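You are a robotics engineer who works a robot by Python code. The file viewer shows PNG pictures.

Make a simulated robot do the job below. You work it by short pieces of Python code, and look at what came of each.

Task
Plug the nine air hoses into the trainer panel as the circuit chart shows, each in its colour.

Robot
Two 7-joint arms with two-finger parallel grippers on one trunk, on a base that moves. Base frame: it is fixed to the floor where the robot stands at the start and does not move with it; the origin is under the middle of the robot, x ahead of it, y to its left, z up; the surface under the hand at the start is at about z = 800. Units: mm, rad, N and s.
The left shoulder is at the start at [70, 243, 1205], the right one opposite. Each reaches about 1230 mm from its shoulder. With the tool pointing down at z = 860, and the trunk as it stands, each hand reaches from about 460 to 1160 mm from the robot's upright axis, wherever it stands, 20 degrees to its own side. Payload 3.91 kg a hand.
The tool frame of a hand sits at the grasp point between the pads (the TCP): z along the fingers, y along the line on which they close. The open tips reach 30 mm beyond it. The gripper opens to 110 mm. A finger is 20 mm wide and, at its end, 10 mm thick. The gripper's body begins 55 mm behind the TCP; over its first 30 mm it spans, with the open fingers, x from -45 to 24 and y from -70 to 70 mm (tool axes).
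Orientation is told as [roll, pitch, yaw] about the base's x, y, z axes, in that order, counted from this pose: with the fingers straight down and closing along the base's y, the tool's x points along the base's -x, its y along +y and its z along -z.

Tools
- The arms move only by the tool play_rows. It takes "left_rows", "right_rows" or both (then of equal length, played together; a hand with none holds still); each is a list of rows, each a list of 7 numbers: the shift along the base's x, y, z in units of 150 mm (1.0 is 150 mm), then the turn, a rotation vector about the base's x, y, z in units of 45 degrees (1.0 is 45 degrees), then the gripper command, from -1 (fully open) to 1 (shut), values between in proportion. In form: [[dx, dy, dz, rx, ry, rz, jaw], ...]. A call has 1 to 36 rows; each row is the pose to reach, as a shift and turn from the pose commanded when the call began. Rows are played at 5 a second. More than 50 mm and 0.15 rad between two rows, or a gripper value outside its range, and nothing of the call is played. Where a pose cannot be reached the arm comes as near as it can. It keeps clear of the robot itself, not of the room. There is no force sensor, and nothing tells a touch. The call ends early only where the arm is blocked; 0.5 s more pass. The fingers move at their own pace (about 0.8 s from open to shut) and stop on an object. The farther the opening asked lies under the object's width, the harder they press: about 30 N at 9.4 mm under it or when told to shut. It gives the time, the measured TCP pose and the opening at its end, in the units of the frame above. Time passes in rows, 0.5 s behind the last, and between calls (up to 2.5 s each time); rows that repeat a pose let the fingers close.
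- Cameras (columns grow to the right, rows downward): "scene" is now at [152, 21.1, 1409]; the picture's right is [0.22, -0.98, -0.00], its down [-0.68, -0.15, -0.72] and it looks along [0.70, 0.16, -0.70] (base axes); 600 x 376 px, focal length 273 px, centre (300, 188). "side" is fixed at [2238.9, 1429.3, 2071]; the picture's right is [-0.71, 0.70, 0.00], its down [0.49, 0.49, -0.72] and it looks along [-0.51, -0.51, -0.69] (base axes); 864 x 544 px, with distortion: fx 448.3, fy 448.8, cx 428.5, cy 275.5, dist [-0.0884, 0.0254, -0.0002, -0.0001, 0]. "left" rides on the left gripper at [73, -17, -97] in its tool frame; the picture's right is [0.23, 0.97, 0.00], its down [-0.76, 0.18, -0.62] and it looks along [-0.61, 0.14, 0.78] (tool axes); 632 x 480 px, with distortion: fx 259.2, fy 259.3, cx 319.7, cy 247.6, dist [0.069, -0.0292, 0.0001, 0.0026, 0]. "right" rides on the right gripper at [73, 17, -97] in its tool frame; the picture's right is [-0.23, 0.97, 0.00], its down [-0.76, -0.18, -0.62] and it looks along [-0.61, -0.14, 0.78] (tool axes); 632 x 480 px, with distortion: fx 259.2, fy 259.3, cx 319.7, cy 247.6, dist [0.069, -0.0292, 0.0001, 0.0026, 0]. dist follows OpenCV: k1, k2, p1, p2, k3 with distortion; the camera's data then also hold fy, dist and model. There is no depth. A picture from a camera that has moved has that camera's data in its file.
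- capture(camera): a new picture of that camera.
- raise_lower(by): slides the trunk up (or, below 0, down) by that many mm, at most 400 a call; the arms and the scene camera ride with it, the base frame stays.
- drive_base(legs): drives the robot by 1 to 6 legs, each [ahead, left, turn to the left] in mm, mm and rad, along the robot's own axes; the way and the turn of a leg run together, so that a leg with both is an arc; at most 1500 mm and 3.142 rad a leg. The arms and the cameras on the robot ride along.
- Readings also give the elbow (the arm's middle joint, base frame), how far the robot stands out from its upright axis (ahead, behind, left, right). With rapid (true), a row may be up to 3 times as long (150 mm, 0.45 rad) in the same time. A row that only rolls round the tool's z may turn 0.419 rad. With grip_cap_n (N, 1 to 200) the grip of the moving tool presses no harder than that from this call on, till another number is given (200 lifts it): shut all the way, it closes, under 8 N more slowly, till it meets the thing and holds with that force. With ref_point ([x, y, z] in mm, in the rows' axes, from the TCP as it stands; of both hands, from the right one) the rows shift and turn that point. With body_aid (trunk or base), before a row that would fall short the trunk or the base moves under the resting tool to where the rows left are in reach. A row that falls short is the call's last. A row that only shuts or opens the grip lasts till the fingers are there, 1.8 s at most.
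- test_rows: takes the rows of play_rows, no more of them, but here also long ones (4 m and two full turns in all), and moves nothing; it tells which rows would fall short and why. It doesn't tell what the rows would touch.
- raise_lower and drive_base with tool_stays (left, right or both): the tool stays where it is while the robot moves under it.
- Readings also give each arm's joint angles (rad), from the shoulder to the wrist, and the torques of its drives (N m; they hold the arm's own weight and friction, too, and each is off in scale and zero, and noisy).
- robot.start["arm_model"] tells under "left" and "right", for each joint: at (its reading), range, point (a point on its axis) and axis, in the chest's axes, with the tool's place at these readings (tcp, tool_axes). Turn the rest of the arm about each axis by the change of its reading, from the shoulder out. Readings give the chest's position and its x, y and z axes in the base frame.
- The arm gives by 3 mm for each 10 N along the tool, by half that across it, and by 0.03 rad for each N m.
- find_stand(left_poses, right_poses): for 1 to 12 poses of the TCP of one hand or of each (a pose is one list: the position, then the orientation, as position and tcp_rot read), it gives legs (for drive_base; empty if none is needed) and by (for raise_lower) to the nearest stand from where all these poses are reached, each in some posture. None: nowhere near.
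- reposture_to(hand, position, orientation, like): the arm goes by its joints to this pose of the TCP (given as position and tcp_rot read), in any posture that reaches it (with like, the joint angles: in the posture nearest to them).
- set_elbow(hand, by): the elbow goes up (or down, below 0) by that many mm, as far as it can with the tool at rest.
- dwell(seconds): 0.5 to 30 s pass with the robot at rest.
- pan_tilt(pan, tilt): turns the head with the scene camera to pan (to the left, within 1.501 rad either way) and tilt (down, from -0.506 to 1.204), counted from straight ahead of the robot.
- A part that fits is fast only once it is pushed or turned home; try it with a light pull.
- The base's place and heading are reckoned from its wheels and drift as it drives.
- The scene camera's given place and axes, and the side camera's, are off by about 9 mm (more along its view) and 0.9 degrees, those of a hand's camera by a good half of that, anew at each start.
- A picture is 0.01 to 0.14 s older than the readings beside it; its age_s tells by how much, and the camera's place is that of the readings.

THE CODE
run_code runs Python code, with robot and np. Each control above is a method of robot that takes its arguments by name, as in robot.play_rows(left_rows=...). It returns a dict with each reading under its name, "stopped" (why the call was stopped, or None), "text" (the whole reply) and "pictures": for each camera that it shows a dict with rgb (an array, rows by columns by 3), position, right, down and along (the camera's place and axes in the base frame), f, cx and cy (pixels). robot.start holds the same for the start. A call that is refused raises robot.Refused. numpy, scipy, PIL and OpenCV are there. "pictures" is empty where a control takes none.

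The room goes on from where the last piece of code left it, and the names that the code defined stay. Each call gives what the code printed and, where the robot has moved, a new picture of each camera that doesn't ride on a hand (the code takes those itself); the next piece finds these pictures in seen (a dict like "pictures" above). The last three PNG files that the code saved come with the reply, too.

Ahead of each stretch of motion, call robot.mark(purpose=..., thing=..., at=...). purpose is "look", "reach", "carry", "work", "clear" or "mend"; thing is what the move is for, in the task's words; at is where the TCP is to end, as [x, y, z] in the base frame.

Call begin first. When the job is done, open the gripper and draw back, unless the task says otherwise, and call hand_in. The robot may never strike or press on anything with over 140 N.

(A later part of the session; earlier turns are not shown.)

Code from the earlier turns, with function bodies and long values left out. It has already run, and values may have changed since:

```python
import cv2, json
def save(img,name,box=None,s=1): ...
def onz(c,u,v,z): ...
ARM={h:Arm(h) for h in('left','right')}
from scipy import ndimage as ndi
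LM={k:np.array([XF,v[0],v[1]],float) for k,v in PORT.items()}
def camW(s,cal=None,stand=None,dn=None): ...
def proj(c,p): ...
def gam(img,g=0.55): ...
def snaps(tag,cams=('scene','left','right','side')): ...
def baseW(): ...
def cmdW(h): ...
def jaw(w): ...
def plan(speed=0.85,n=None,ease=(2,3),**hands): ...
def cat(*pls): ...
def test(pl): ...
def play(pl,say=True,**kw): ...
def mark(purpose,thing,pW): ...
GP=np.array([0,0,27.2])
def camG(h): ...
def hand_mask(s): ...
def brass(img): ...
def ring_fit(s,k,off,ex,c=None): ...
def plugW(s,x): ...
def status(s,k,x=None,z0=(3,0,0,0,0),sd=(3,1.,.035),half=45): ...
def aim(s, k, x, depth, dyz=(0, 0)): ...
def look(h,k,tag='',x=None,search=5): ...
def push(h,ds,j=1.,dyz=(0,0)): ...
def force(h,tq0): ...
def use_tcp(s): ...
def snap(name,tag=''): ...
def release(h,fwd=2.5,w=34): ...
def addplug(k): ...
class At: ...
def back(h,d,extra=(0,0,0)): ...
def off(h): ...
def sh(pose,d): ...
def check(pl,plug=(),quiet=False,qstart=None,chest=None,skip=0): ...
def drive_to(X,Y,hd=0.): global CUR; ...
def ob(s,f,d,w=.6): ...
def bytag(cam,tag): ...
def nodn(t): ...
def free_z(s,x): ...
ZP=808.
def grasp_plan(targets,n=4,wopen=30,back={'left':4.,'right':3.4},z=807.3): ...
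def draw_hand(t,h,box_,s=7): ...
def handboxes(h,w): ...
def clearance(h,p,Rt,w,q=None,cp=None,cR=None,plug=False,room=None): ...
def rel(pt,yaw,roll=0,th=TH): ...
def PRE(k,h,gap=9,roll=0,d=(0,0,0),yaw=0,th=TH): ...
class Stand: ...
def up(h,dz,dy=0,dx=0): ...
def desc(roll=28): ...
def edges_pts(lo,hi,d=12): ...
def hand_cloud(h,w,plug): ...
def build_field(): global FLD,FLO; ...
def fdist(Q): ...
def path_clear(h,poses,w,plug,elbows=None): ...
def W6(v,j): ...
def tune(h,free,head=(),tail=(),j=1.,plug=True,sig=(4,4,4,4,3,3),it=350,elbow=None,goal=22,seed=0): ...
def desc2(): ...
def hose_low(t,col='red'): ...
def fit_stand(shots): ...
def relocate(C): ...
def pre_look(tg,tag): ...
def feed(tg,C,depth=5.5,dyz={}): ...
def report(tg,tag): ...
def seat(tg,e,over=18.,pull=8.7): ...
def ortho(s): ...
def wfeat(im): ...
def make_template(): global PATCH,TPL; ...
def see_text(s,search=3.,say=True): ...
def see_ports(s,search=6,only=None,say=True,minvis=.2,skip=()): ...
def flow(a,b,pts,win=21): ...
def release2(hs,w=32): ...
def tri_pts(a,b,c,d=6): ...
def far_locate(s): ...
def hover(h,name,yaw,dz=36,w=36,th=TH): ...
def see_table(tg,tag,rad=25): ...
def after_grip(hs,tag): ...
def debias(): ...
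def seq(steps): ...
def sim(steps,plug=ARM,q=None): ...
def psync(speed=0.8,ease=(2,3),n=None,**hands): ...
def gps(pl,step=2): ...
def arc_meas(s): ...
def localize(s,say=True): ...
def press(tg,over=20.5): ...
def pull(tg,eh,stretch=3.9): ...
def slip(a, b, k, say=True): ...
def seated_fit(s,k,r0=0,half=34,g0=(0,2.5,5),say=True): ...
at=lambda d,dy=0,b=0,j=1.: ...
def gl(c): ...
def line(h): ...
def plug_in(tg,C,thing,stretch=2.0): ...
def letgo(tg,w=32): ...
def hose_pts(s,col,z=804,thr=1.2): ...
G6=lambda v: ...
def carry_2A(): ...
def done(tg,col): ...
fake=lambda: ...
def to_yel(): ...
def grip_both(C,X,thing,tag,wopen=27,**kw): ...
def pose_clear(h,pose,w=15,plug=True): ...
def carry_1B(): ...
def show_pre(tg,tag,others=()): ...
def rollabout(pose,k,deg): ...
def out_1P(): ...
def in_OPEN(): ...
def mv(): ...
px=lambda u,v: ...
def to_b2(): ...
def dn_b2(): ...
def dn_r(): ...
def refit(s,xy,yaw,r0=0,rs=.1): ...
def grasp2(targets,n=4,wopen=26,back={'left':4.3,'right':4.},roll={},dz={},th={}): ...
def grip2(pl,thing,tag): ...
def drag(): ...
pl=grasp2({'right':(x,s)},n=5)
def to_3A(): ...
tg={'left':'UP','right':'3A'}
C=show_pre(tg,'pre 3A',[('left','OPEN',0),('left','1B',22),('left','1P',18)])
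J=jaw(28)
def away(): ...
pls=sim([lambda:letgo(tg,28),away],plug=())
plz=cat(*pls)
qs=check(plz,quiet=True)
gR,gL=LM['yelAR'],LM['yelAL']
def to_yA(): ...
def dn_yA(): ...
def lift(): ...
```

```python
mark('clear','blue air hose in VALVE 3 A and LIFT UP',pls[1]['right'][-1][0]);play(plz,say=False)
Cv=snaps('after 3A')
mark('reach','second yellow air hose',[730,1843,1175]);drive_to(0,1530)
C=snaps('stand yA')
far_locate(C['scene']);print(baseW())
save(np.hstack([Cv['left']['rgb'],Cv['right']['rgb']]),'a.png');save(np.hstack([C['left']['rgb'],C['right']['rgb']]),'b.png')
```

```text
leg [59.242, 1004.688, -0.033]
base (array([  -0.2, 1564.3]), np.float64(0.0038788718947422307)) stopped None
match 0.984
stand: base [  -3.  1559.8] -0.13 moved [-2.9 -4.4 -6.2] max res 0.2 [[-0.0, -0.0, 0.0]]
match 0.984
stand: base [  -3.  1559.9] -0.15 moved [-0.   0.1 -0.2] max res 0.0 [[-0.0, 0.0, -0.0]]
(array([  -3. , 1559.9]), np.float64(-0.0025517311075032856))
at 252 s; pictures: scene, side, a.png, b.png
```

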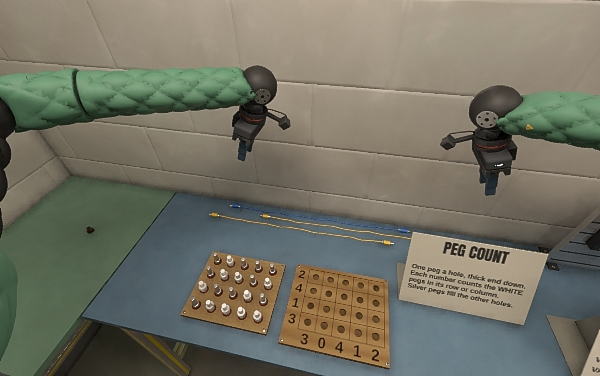

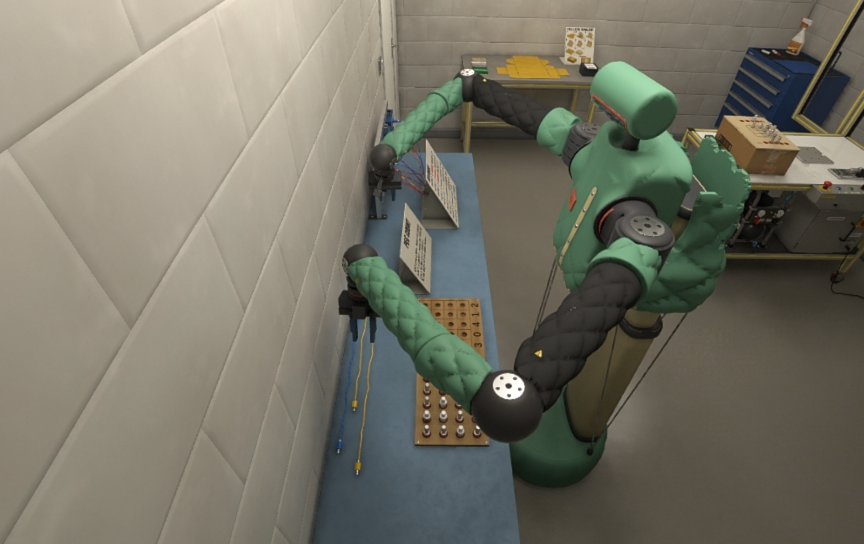

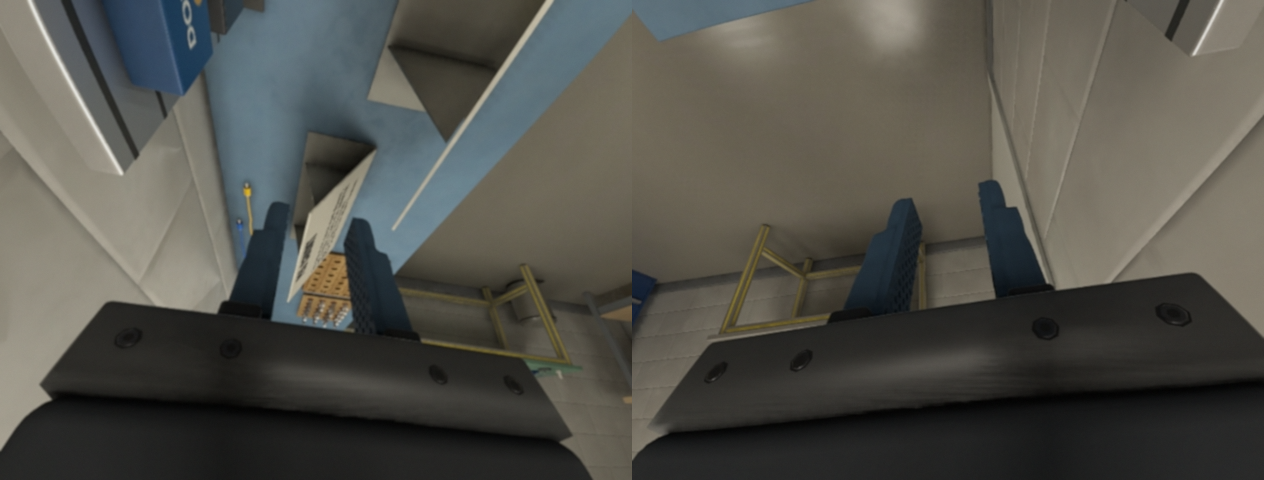

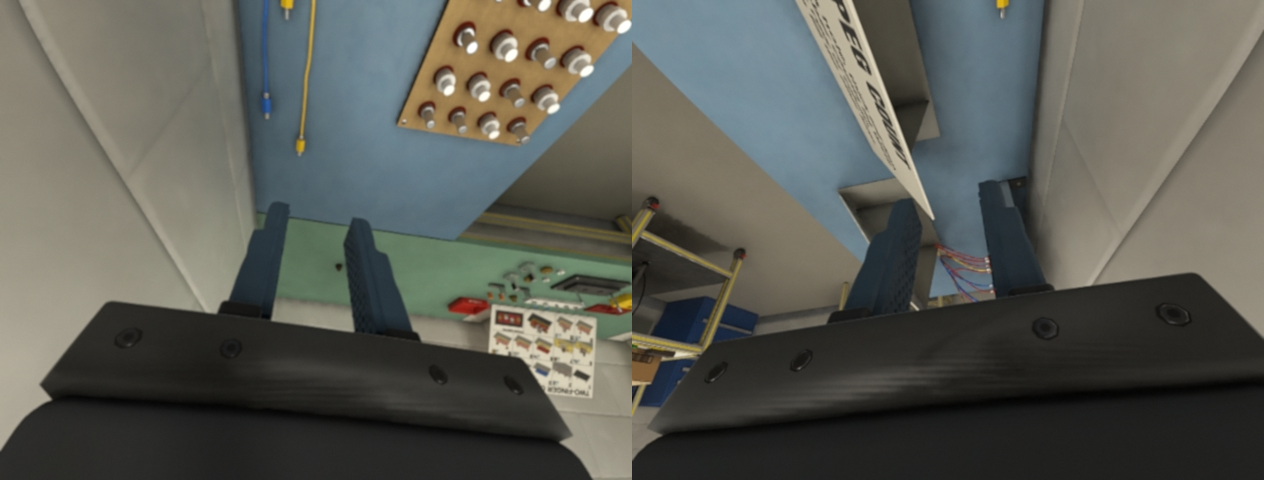

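```python
def wall_ortho(s,Xw,ys,zs):
    Gy,Gz=np.meshgrid(ys,zs);Q=np.stack([0*Gy+Xw,Gy,Gz],-1).reshape(-1,3);c_=camW(s);uv=proj(c_,Q).reshape(*Gy.shape,2).astype(np.float32)
    d=Q-c_['position'];ok=(d@c_['along']>.55*np.linalg.norm(d,axis=1)).reshape(Gy.shape)
    im=cv2.remap(s['rgb'],uv[...,0],uv[...,1],cv2.INTER_CUBIC);im[~ok]=0;return im
zs=np.arange(1150,780,-1.)
rows=[]
for s,ys in[(C['left'],np.arange(2150,1850,-1.)),(C['scene'],np.arange(2150,1850,-1.)),(C['side'],np.arange(2150,1850,-1.)),(C['right'],np.arange(1250,950,-1.)),(C['scene'],np.arange(1500,1200,-1.)),(bytag('left','hover blu2'),np.arange(1500,1200,-1.))]:
    im=wall_ortho(s,872,ys,zs);rows.append(im)
    g=im[...,1].astype(float);g[g==0]=np.nan;pr=np.nanmedian(g,1);pr=np.nan_to_num(pr,nan=np.nanmean(pr));hp=ndi.gaussian_filter1d(pr,2)-ndi.gaussian_filter1d(pr,10)
    from scipy.signal import find_peaks
    print(s['cam'],camW(s)['position'].round(),'bright',zs[find_peaks(hp,height=1.5)[0]],'dark',zs[find_peaks(-hp,height=1.5)[0]])
save(gam(np.hstack(rows)),'a.png')
```

```text
left [ 747. 1758. 1245.] bright [1109.  907.  834.] dark [1117.  918.  801.]
scene [ 144. 1581. 1619.] bright [1126. 1109.  923.  906.  823.] dark [1117. 1100.  914.  895.  806.  796.]
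side [ 574. 2596. 2070.] bright [1121.] dark [1133.  812.  782.]
right [ 740. 1338. 1243.] bright [1127. 1108.  904.  832.  818.] dark [1116.  915.  797.  785.]
scene [ 144. 1581. 1619.] bright [1124. 1108.  923.  905.  823.  784.] dark [1116.  913.  895.  807.  795.]
code143:10: RuntimeWarning: All-NaN slice encountered
  g=im[...,1].astype(float);g[g==0]=np.nan;pr=np.nanmedian(g,1);pr=np.nan_to_num(pr,nan=np.nanmean(pr));hp=ndi.gaussian_filter1d(pr,2)-ndi.gaussian_filter1d(pr,10)
left [ 770. 1190.  922.] bright [997. 949. 922. 867. 822.] dark [990. 934. 875. 796.]
at 252 s; pictures: a.png
```

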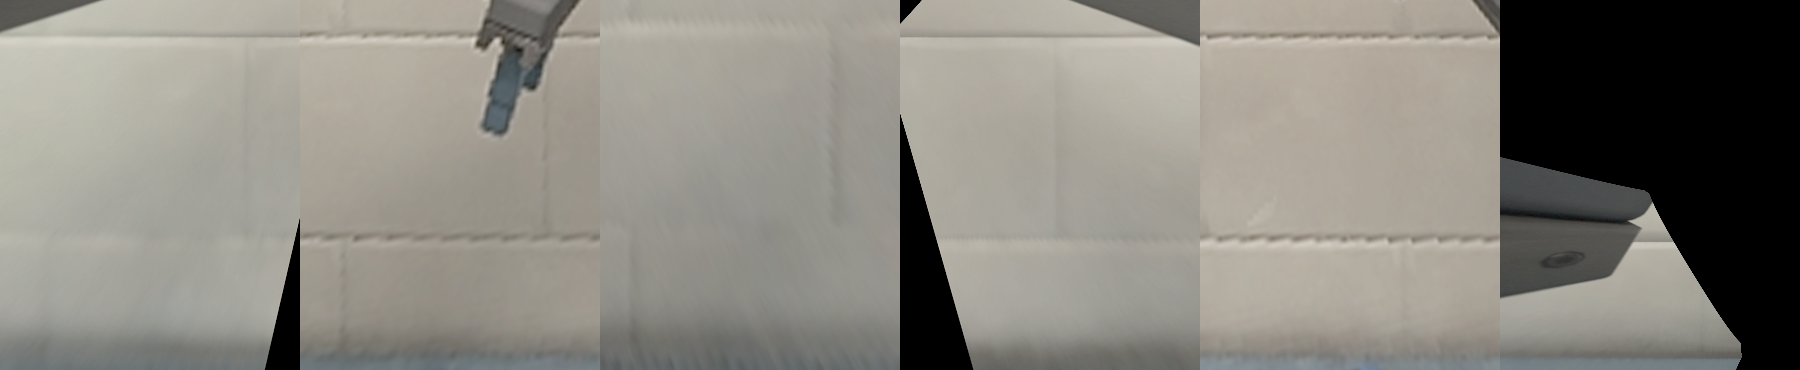

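```python
WALL=872.
print(onz(camW(C['left']),288,2,ZP),onz(camW(C['left']),266,103,ZP),onz(camW(C['left']),300,146,ZP),onz(camW(C['right']),1003-632,2,ZP))
def to_yA(): return plan(left=[W6([782,gL[1]-2,1000,90,-2,22],jaw(32)),W6([gL[0]-2,gL[1]-4,845,90,-2,25],jaw(30))],right=[W6([786,gR[1]+8,1000,-90,5,22],jaw(32)),W6([gR[0]-5,gR[1]+4,845,-90,6,25],jaw(30))])
pls=sim([to_yA],plug=())
if check.min>10:
    mark('reach','second yellow air hose',pls[0]['right'][-1][0]);play(pls[0])
    C,X=see_table({'left':('yel',gL,90),'right':('yel',gR,-90)},'hover yA')
```

```text
[ 801.5 1870.3  808. ] [ 832.6 1998.4  808. ] [ 770.5 2066.3  808. ] [ 811.5 1195.7  808. ]
 step 0
left 11 rows, step 37 0.031 ikerr 0.0 jmargin 0.3 (6, 0) q [1.28, 0.66, -1.84, 1.5, 1.07, -1.45, 2.59] elbow [ 500. 2103. 1271.] | wall:body=17@10 wall*:g2=37@10
right 11 rows, step 38 0.027 ikerr 0.0 jmargin 0.34 (6, 0) q [1.36, 0.7, -1.97, 1.51, -2.08, 1.34, -0.53] elbow [ 490.  991. 1301.] | wall:body=17@10 wall*:g1=33@10
arm-arm 345 @ 10 plug sep max 657 end 657
left grip pt [ 801.6 1862.5  843.7] read-cmd [-1.7  0.2 -1.2] [-2.  4.  5.] w 30.2 q [1.286, 0.679, -1.841, 1.536, 1.063, -1.463, 2.608] elbow [ 495. 2113. 1276.]
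right grip pt [ 808.3 1207.   844.9] read-cmd [-0.7  1.9 -0.1] [1. 1. 3.] w 30.0 q [1.365, 0.719, -1.967, 1.553, -2.1, 1.346, -0.508] elbow [ 483.  985. 1308.]
left yel plug at [ 801.5 1864.7  808. ] yaw 91.0 roll -1 n 53 rms 0.35
right yel plug at [ 811.  1204.9  808. ] yaw -90.6 roll 1 n 52 rms 0.42
at 256 s; pictures: scene, side, a.png, b.png
```

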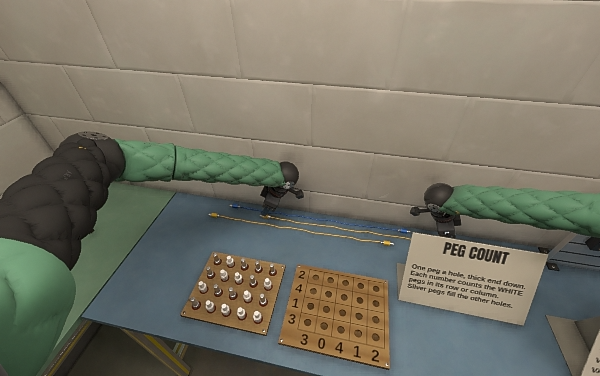

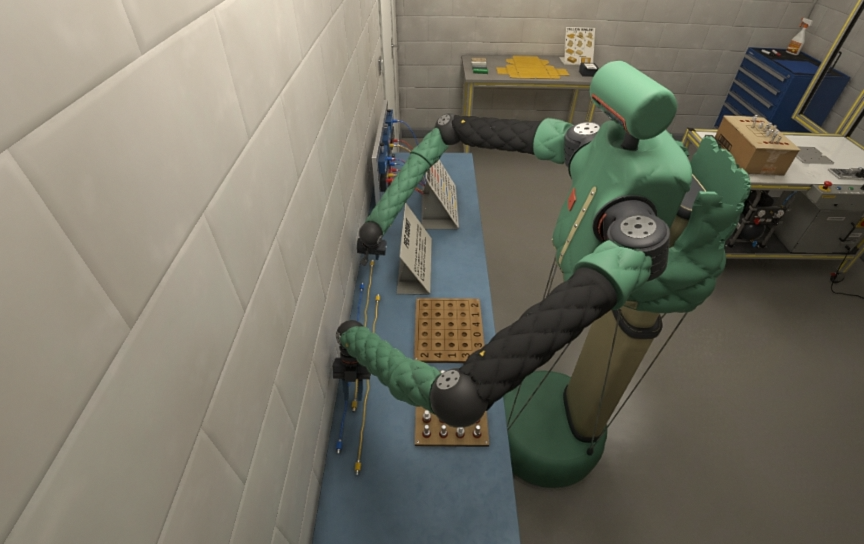

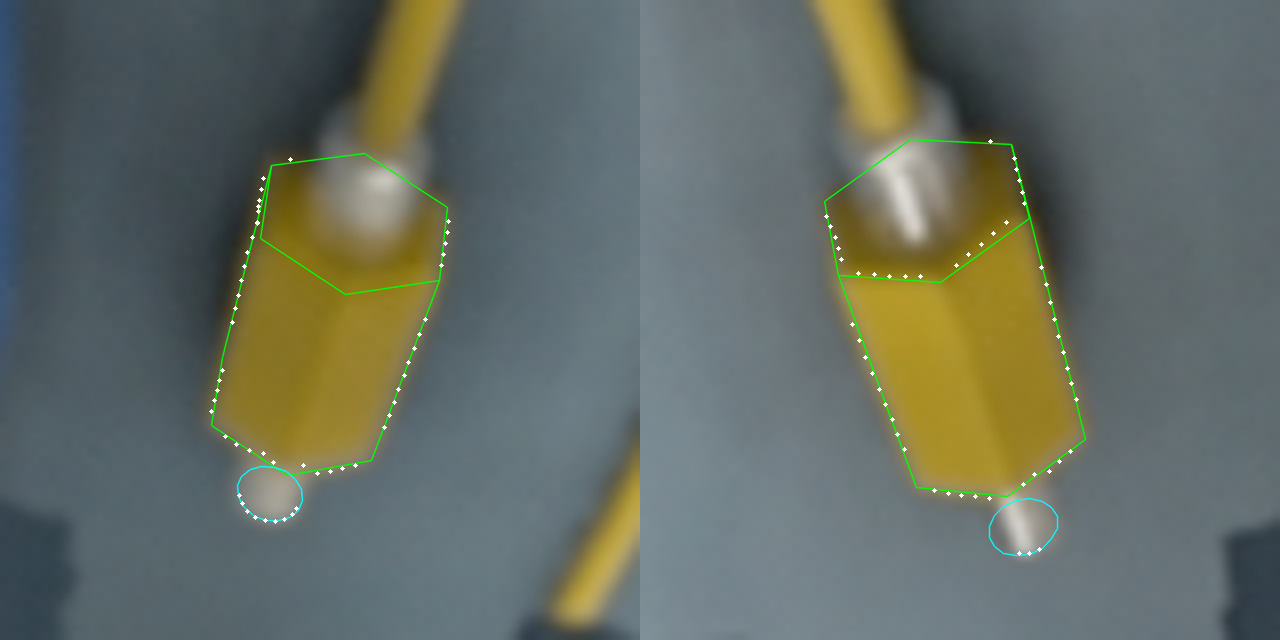

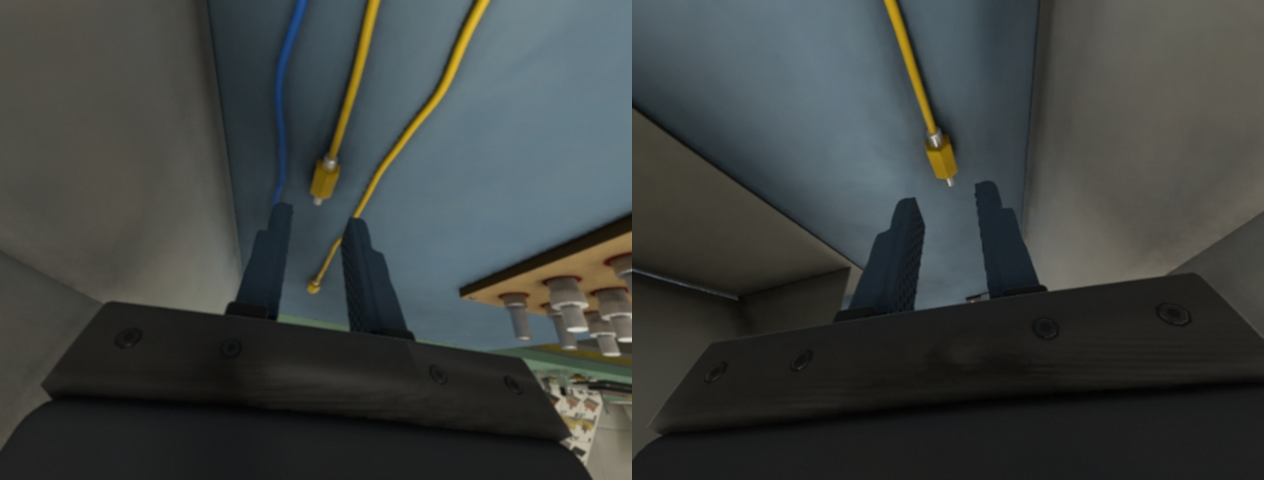

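```python
Qb=hose_pts(C['left'],'blu',thr=1.3);Qy=hose_pts(C['left'],'yel');Qy=Qy[Qy[:,0]<789]
for y in range(1840,1890,10):
    print(y,[np.percentile(Q[abs(Q[:,1]-y)<3,0],[3,50,97]).round(1).tolist() for Q in(Qb[Qb[:,0]>812],Qy) if (abs(Q[:,1]-y)<3).any()])
for u,v in[(206,0),(225,150),(238,260)]: print('edge',onz(camW(C['left']),u,v,800))
for u,v in[(1040-632,0),(1030-632,130),(1024-632,230)]: print('edge',onz(camW(C['right']),u,v,800))
pl=grasp2({h:(X[h],C[h]) for h in ARM},wopen=23,roll={'left':0,'right':4});check(pl);gps(pl,1)
```

```text
Traceback (most recent call last):
  File "code145", line 4, in <module>
    print(y,[np.percentile(Q[abs(Q[:,1]-y)<3,0],[3,50,97]).round(1).tolist() for Q in(Qb[Qb[:,0]>812],Qy) if (abs(Q[:,1]-y)<3).any()])
                                                                                         ~~^^^^^
IndexError: too many indices for array: array is 1-dimensional, but 2 were indexed
at 256 s; pictures: none, as the robot has not moved
```

```python
c_=camW(C['left'])
print('blue',[onz(c_,u,v,803).round(1).tolist() for u,v in[(279,100),(282,135),(282,170),(278,198)]])
print('yel',[onz(c_,u,v,803).round(1).tolist() for u,v in[(410,130),(386,162),(372,188),(358,212)]])
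for u,v in[(206,0),(225,150),(238,260)]: print('edge',onz(camW(C['left']),u,v,800))
for u,v in[(1040-632,0),(1030-632,130),(1024-632,230)]: print('edge',onz(camW(C['right']),u,v,800))
pl=grasp2({h:(X[h],C[h]) for h in ARM},wopen=23,roll={'left':0,'right':4});check(pl);gps(pl,1)
```

```text
blue [[834.5, 1824.3, 803.0], [831.4, 1844.0, 803.0], [829.1, 1871.0, 803.0], [829.5, 1901.5, 803.0]]
yel [[767.1, 1820.5, 803.0], [769.2, 1843.4, 803.0], [768.1, 1866.9, 803.0], [767.6, 1895.6, 803.0]]
edge [ 865.2 1795.8  800. ]
edge [ 866.1 1869.7  800. ]
edge [ 869.  2047.7  800. ]
edge [ 866.6 1258.6  800. ]
edge [ 867.1 1196.3  800. ]
edge [ 869.3 1067.8  800. ]
left 6 rows, step 15 0.013 ikerr 0.0 jmargin 0.41 (7, 0) q [1.24, 0.63, -1.85, 1.43, 1.08, -1.43, 2.57] elbow [ 507. 2088. 1251.] | wall:body=15@4 wall*:g2=38@0
right 6 rows, step 15 0.015 ikerr 0.0 jmargin 0.6 (3, 3) q [1.31, 0.66, -1.97, 1.44, -2.07, 1.32, -0.54] elbow [ 499. 1008. 1280.] | wall:body=11@4 wall*:g1=33@0 peg:fore=46@3
arm-arm 341 @ 4 plug sep max 656 end 653
0 [[810, 1205, 838], [804, 1862, 838]]
1 [[811, 1206, 823], [803, 1861, 823]]
2 [[811, 1207, 813], [803, 1861, 813]]
3 [[812, 1207, 808], [803, 1860, 809]]
4 [[812, 1207, 808], [803, 1860, 809]]
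5 [[812, 1207, 808], [803, 1860, 809]]
at 256 s; pictures: none, as the robot has not moved
```

```python
grip2(pl,'second yellow air hose','grip yA')
def lift(): return psync(left=[(*up('left',50,-8,-3),1.),G6([780,1845,1010,88,0,22]),G6([745,1830,1190,82,0,16])],right=[(*up('right',50,8,-5),1.),G6([785,1225,1010,-88,2,22]),G6([745,1240,1190,-82,0,16])])
pls=sim([lift])
```

```text
{'right': 14.5, 'left': 14.7}
right held: centre [1.94, -0.38, 0.59] yaw,pitch [-0.1  0.1] tip [24.94, -0.42, 0.64] n 34 rms 0.5
left held: centre [3.04, 0.58, 0.95] yaw,pitch [0.2 0.1] tip [26.04, 0.64, 0.99] n 32 rms 0.45
{'left': array([2.4, 0.4, 0.8, 0. , 0. , 0. ]), 'right': array([ 2.2, -0.1,  0.3,  0. ,  0. ,  0. ])}
 step 0
left 14 rows, step 34 0.029 ikerr 0.0 jmargin 0.26 (6, 13) q [1.6, 0.86, -1.63, 1.91, 1.41, -1.75, 2.47] elbow [ 457. 2185. 1418.] | wall:body=15@0 wall*:g2=45@0
right 14 rows, step 34 0.03 ikerr 0.0 jmargin 0.34 (6, 13) q [1.72, 0.91, -1.78, 1.9, -1.7, 1.67, -0.73] elbow [ 427.  910. 1453.] | wall:body=12@0 wall*:g1=38@0 peg:fore=53@0
arm-arm 305 @ 13 plug sep max 648 end 590
at 258 s; pictures: scene, side, held.png
```

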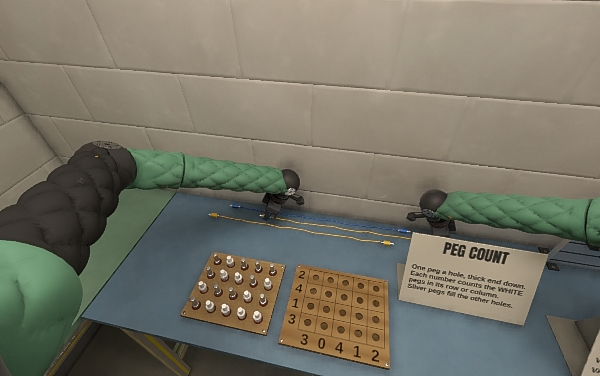

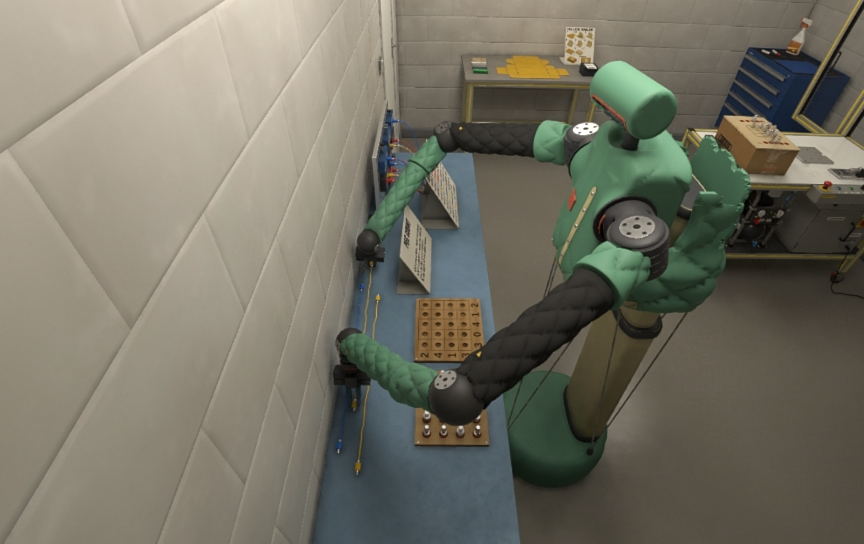

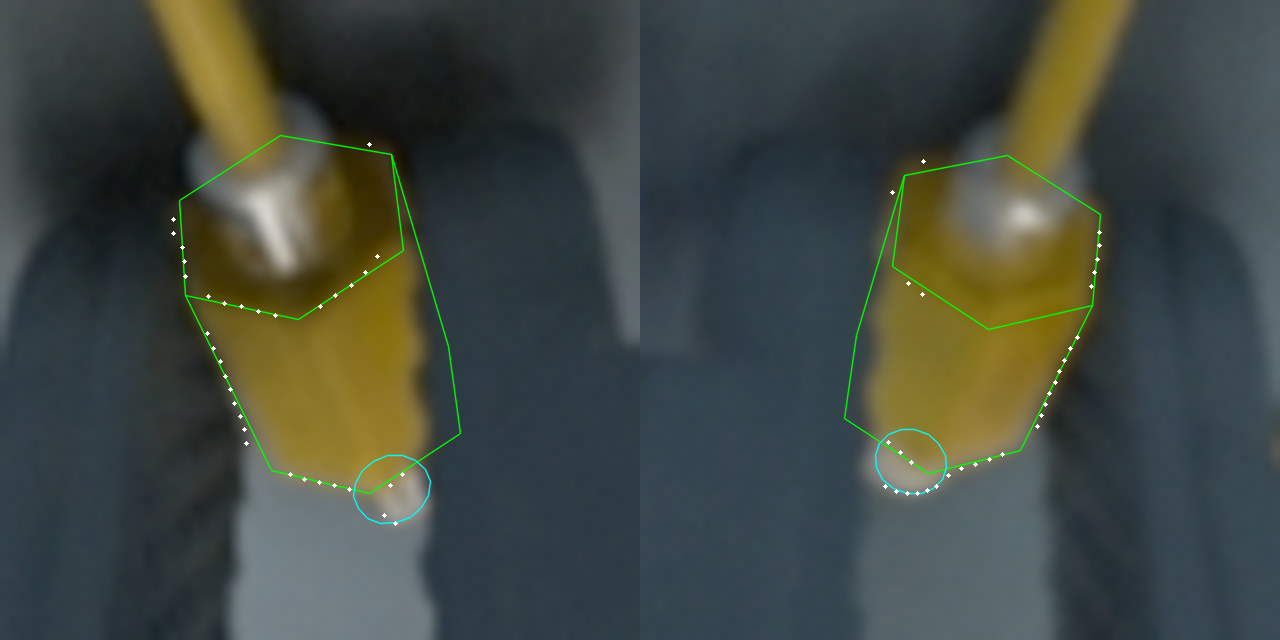

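```python
mark('carry','second yellow air hose to VALVE 2 B and PUSHER IN',[690,750,1190]);play(pls[0],say=False);drive_to(-70,480)
C=snaps('stand 2B');relocate(C);print(baseW(),[(cmdW(h)[0]+cmdW(h)[1]@GP).round() for h in ARM])
save(np.hstack([C['left']['rgb'],C['right']['rgb']]),'b.png');save(C['scene']['rgb'],'a.png',(200,80,520,320),4)
```

```text
leg [-64.142, -1079.857, 0.0]
base (array([-84.5, 478.7]), np.float64(-0.011551731107503294)) stopped None
scene ports: IN(0.8,0.8) CLOSE(0.5,0.7) DOWN(0.1,0.9) 2B(0.5,0.9) 1A(0.1,1.0)
stand: base [-80.2 484.4] -0.9 moved [ 4.3  5.8 -4.2] max res 0.3 [[0.0, 0.0, -0.2]]
left ports: DOWN(0.2,1.8)
right no ports
scene ports: IN(0.1,-0.1) CLOSE(-0.0,-0.2) DOWN(-0.0,-0.1) 2B(-0.0,-0.1) 1A(-0.0,-0.1)
stand: base [-80.3 483. ] -0.91 moved [-0.1 -1.4 -0.2] max res 0.5 [[0.1, 0.4, -0.2], [-0.0, -0.2, -0.2]]
(array([-80.3, 483. ]), np.float64(-0.01591497306654399)) [array([ 672.,  744., 1190.]), array([ 665.,  151., 1188.])]
at 267 s; pictures: scene, side, b.png, a.png
```

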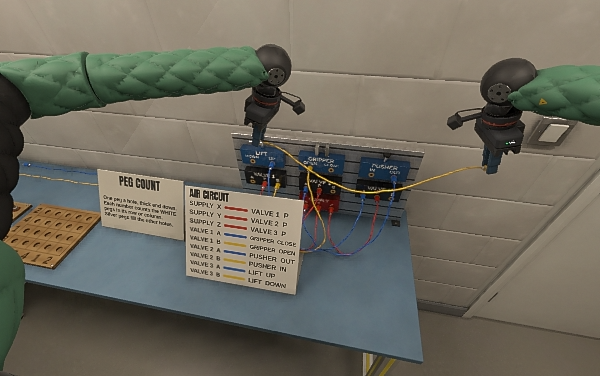

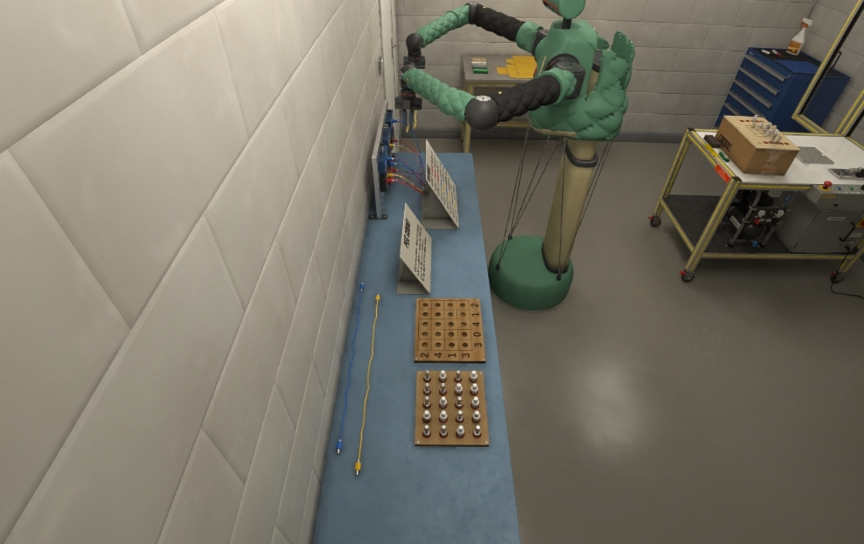

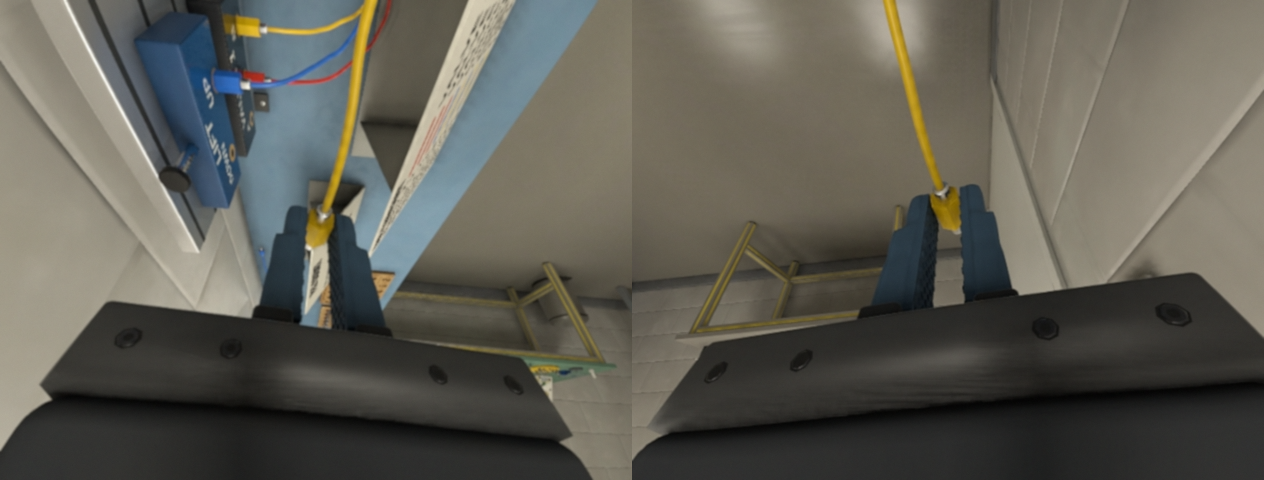

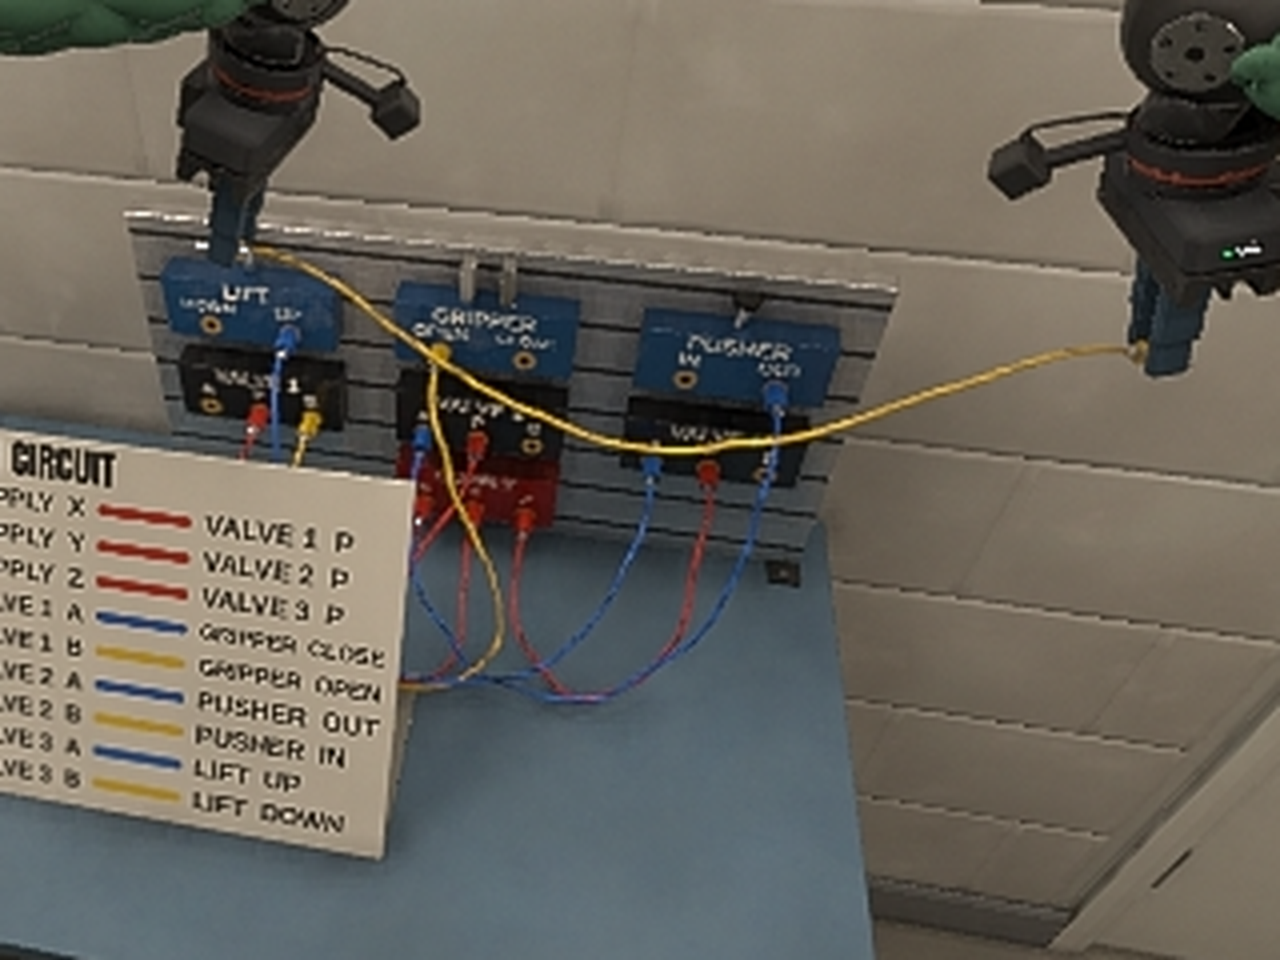

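```python
def to_2B(): return psync(left=[G6([695,630,1165,60,0,20]),G6([712,535,1090,33,5,24]),G6([720,520,1000,12,11,25]),G6([726,524,957,3,12,25]),(*PRE('2B','left',9,12),1.)],
                      right=[G6([685,175,1165,-70,0,20]),G6([700,205,1135,-55,0,22]),G6([707,228,1113,-48,0,23]),G6([710,238,1103,-45,0,24]),G6([710,240,1100,-45,0,24])])
pls=sim([to_2B]);test(pls[0])
if check.min>20:
    mark('carry','second yellow air hose to VALVE 2 B',pls[0]['left'][-1][0]);play(pls[0])
    tg={'left':'2B'};C=show_pre(tg,'pre 2B',[('left','3A',-5),('left','2P',0),('left','2A',20),('left','Z',-30),('left','Y',20),('left','X',40)])
```

```text
step 0
left 16 rows, step 35 0.109 ikerr 0.0 jmargin 0.26 (6, 0) q [1.47, 0.46, -1.95, 1.72, 0.92, -1.29, 1.45] elbow [ 500.  919. 1341.] | panel*:plug=6@15 plugs*:f1=24@15 panel:bulge=34@15 plugs:body=45@15
right 16 rows, step 11 0.068 ikerr 0.0 jmargin 0.35 (6, 0) q [1.66, 0.75, -1.88, 1.89, -1.99, 1.47, -1.17] elbow [ 403. -115. 1426.] | 
arm-arm 55 @ 11 plug sep max 579 end 327
every row is in reach
left grip pt [735.5 528.3 943.5] read-cmd [-1.1  1.6 -0.5] [ 1.  1. -2.] w 14.7 q [1.478, 0.464, -1.953, 1.745, 0.906, -1.306, 1.468] elbow [ 500.  923. 1348.]
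right grip pt [ 708.7  241.3 1101. ] read-cmd [-1.3  1.2  1.1] [ 4. -1. -3.] w 14.5 q [1.658, 0.766, -1.873, 1.927, -2.0, 1.478, -1.145] elbow [ 392. -119. 1434.]
left ports: 1A(-0.6,-0.5;n47)
left letters 17 arcs {'3P': 19, '2B': 12, '2A': 1} dn [-0.3  0.9  0.4] rms 0.24 tip sd [0.09, 0.09, 0.07]
left 2B tip-port [-10.25, 2.27, -0.04] axis yaw,pitch [-0.2, 0.1]
left held: centre [3.03, 0.38, 1.04] yaw,pitch [0.1 0.2] tip [26.03, 0.42, 1.13] n 25 rms 0.42
   HX [2.4 0.4 0.8]
3A left pre 2B gap 0.19 roll -10 rear pts 9.2
2P left pre 2B gap 0.98 roll 13 rear pts 5.1
2A left pre 2B gap -0.27 roll 28 rear pts 9.5
Z left pre 2B gap 0.35 roll -22 rear pts 9.1
Y left pre 2B gap 0.88 roll 3 rear pts 7.9
X left pre 2B gap 0.54 roll 41 rear pts 10.3
at 271 s; pictures: scene, side, b.png, a.png
```

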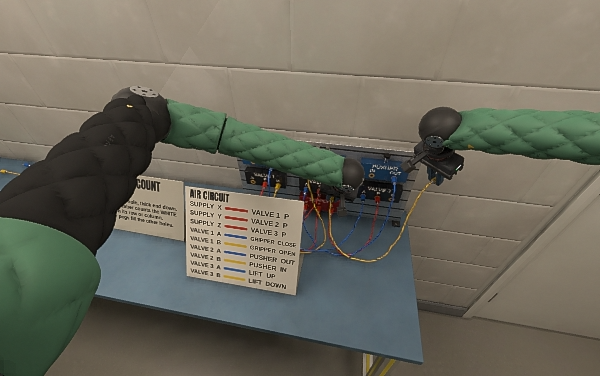

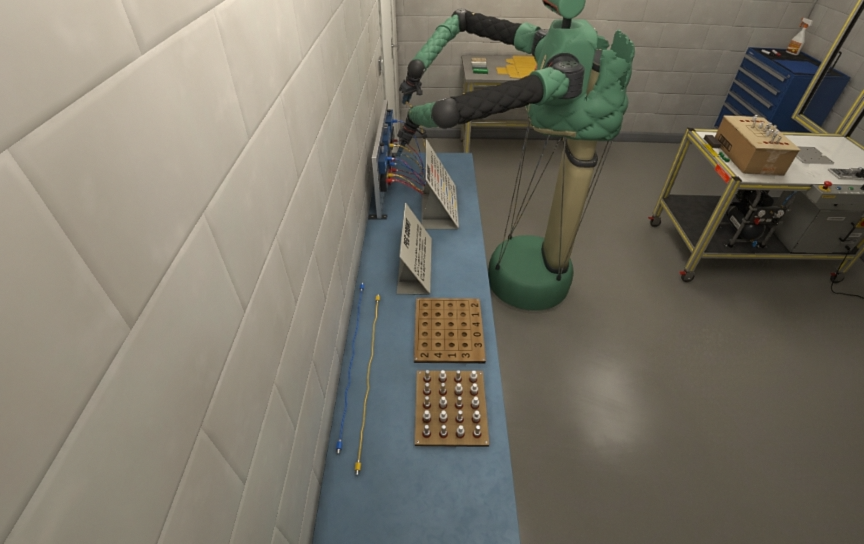

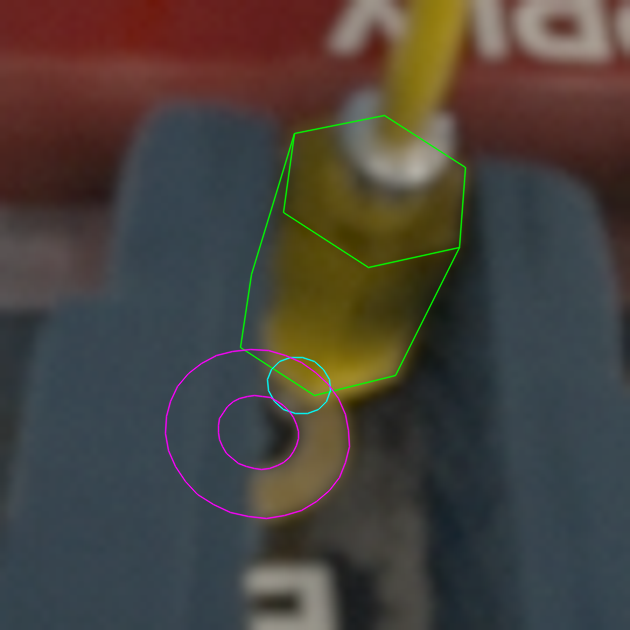

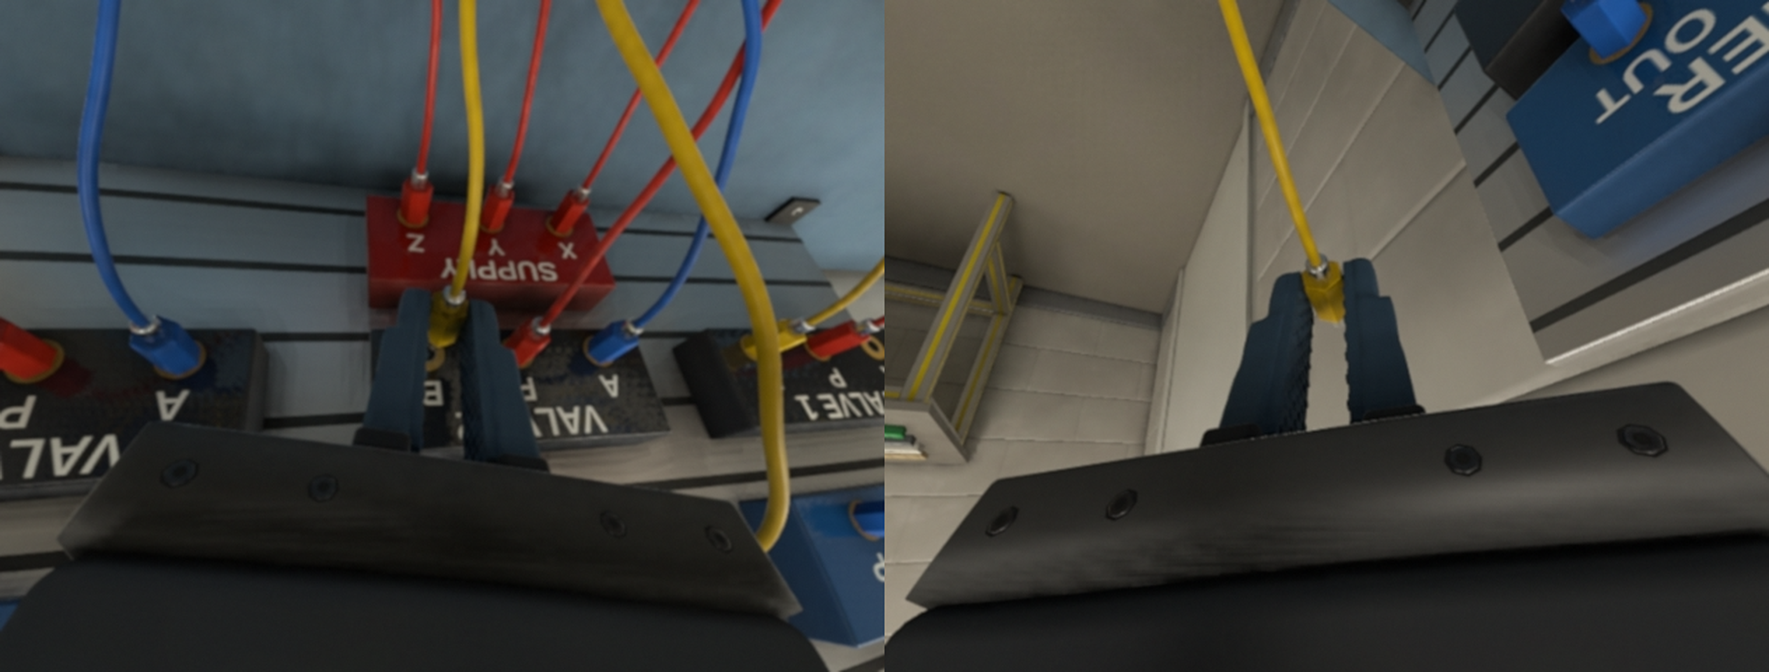

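```python
e=plug_in(tg,C,'yellow air hose into VALVE 2 B')
```

```text
left no ports
left letters 15 arcs {'3P': 20, '3A': 1, '2B': 10, '2P': 3, '2A': 5, '1B': 21} dn [-1.3 -0.3  0.3] rms 0.43 tip sd [0.08, 0.09, 0.06]
left 2B tip-port [4.43, -0.03, 0.15] axis yaw,pitch [0.2, -0.1]
   commanded depth 5.5 F [ 4.6 -3.  -2.6] w 14.7
left no ports
left letters 14 arcs {'3P': 15, '2B': 2, '2P': 10, '2A': 6, '1B': 22} dn [-1.   0.6 -0.7] rms 0.39 tip sd [0.07, 0.08, 0.07]
left 2B tip-port [12.16, 0.17, -0.07] axis yaw,pitch [0.4, -0.9]
   commanded depth 20.5 F [24.7 -4.6 -3.3] w 14.7
left no ports
left letters 13 arcs {'3P': 15, '2P': 10, '2A': 6, '1B': 22} dn [-0.8  0.2 -0.6] rms 0.49 tip sd [0.07, 0.08, 0.07]
left 2B tip-port [12.12, 0.19, -0.01] axis yaw,pitch [0.4, -0.1]
   commanded depth 10.16 F [-2.6 -2.6 -2.2] w 14.7
  ==> left 2B home 12.16 after pull 12.12 stretch 1.96
at 275 s; pictures: scene, side, b.png
```

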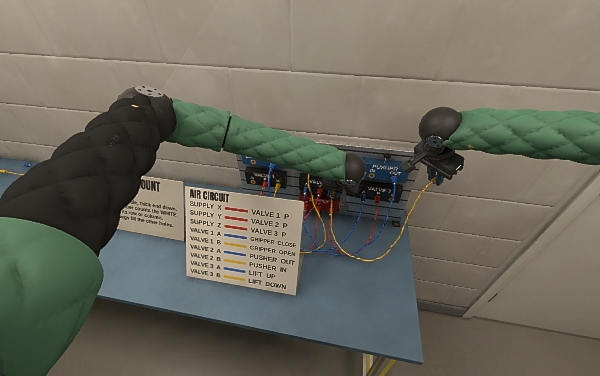

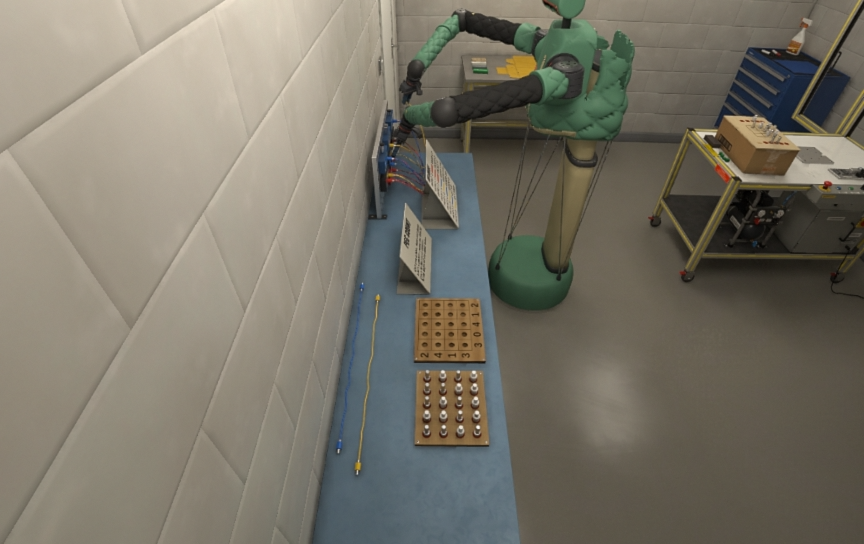

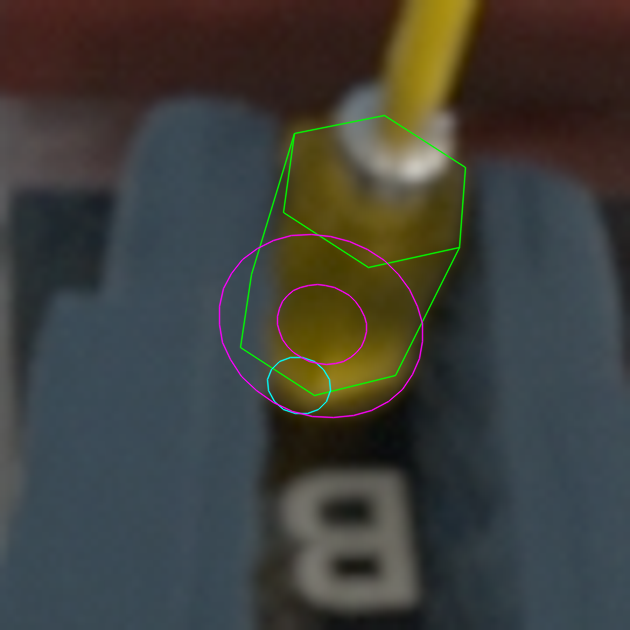

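```python
done(tg,'yel');J=jaw(28)
def mv():
    return psync(left=[(*back('left',30),J),W6([724,520,1030,6,9,25],J),W6([708,560,1105,32,3,22],J),W6([692,670,1145,62,0,18],jaw(32)),W6([682,770,1150,80,0,18],jaw(34)),W6([680,810,1150,86,0,18],jaw(34))],
                 right=[(*cmdW('right'),1.),(*cmdW('right'),1.),G6([711,255,1099,-42,0,24]),G6([716,345,1085,-22,0,25]),G6([724,400,1050,-6,0,25]),(*PRE('IN','right',9,0),1.)],ease=(1,3))
pls=sim([lambda:letgo(tg,28),mv],plug=('right',));gps(pls[1],2)
if check.min>14:
    mark('clear','yellow air hose in VALVE 2 B',pls[0]['left'][-1][0]);play(pls[0],say=False)
    mark('carry','second yellow air hose to PUSHER IN',pls[1]['right'][-1][0]);play(pls[1])
    tg={'right':'IN'};C=show_pre(tg,'pre IN',[('right','2B',12),('right','3A',-10),('right','3P',0),('right','2P',5),('right','OUT',0)])
```

```text
step 0
left 3 rows, step 6 0 ikerr 0.0 jmargin 0.62 (3, 1) q [1.47, 0.44, -1.95, 1.66, 0.93, -1.27, 1.42] elbow [ 506.  910. 1340.] | panel*:f2=0@0 plugs*:f1=0@0 panel:bulge=8@0 plugs:body=44@0
arm-arm 77 @ 1 plug sep max 328 end 328
 step 1
left 18 rows, step 36 0.109 ikerr 0.0 jmargin 0.3 (6, 17) q [1.59, 0.94, -1.69, 1.88, 1.35, -1.71, 2.46] elbow [ 360. 1128. 1410.] | plugs*:f1=6@0 panel*:f2=8@0 panel:bulge=18@0 plugs:body=50@0
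right 18 rows, step 23 0.097 ikerr 0.0 jmargin 0.54 (6, 0) q [1.59, 0.56, -1.91, 1.82, -2.11, 1.14, -1.71] elbow [ 466.  -28. 1399.] | panel*:plug=6@17 plugs*:plug=28@13 panel:bulge=40@17
arm-arm 60 @ 1 plug sep max 418 end 418
0 [[753, 520, 960], [710, 240, 1100]]
2 [[725, 520, 1025], [710, 240, 1100]]
4 [[715, 533, 1071], [710, 244, 1100]]
6 [[710, 554, 1099], [711, 252, 1099]]
8 [[703, 585, 1121], [712, 273, 1097]]
10 [[697, 631, 1138], [714, 315, 1091]]
12 [[690, 687, 1146], [717, 356, 1081]]
14 [[683, 757, 1150], [722, 395, 1054]]
16 [[680, 801, 1150], [733, 409, 1042]]
left grip pt [ 680.8  809.8 1150.1] read-cmd [0.8 0.  0.1] [-6.  0.  1.] w 33.6 q [1.595, 0.941, -1.679, 1.899, 1.358, -1.723, 2.475] elbow [ 354. 1132. 1410.]
right grip pt [ 734.8  411.1 1040.8] read-cmd [-2.   0.9  1.3] [-1. -4.  3.] w 14.5 q [1.599, 0.569, -1.918, 1.857, -2.117, 1.15, -1.691] elbow [ 455.  -32. 1406.]
right ports: IN(-2.9,1.4;n26) CLOSE(-3.8,1.4;n78) 3B(-2.0,1.6;n80)
right letters 21 arcs {'2B': 23, '2P': 10} dn [-0.2  2.2 -0.3] rms 0.55 tip sd [0.1, 0.09, 0.08]
right IN tip-port [-11.22, 3.12, 0.91] axis yaw,pitch [0.1, 0.2]
right held: centre [1.96, -0.26, 0.67] yaw,pitch [-0.1  0.8] tip [24.95, -0.3, 1.0] n 33 rms 0.41
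   HX [ 2.2 -0.1  0.3]
2B right pre IN gap 0.33 roll 5 rear pts 9.9
3A right pre IN gap -0.12 roll -7 rear pts 11.8
3P right pre IN gap 0.26 roll 0 rear pts 11.4
2P right pre IN gap -0.02 roll 8 rear pts 7.1
OUT right pre IN gap 0.24 roll -5 rear pts 9.3
at 281 s; pictures: scene, side, b.png, a.png
```

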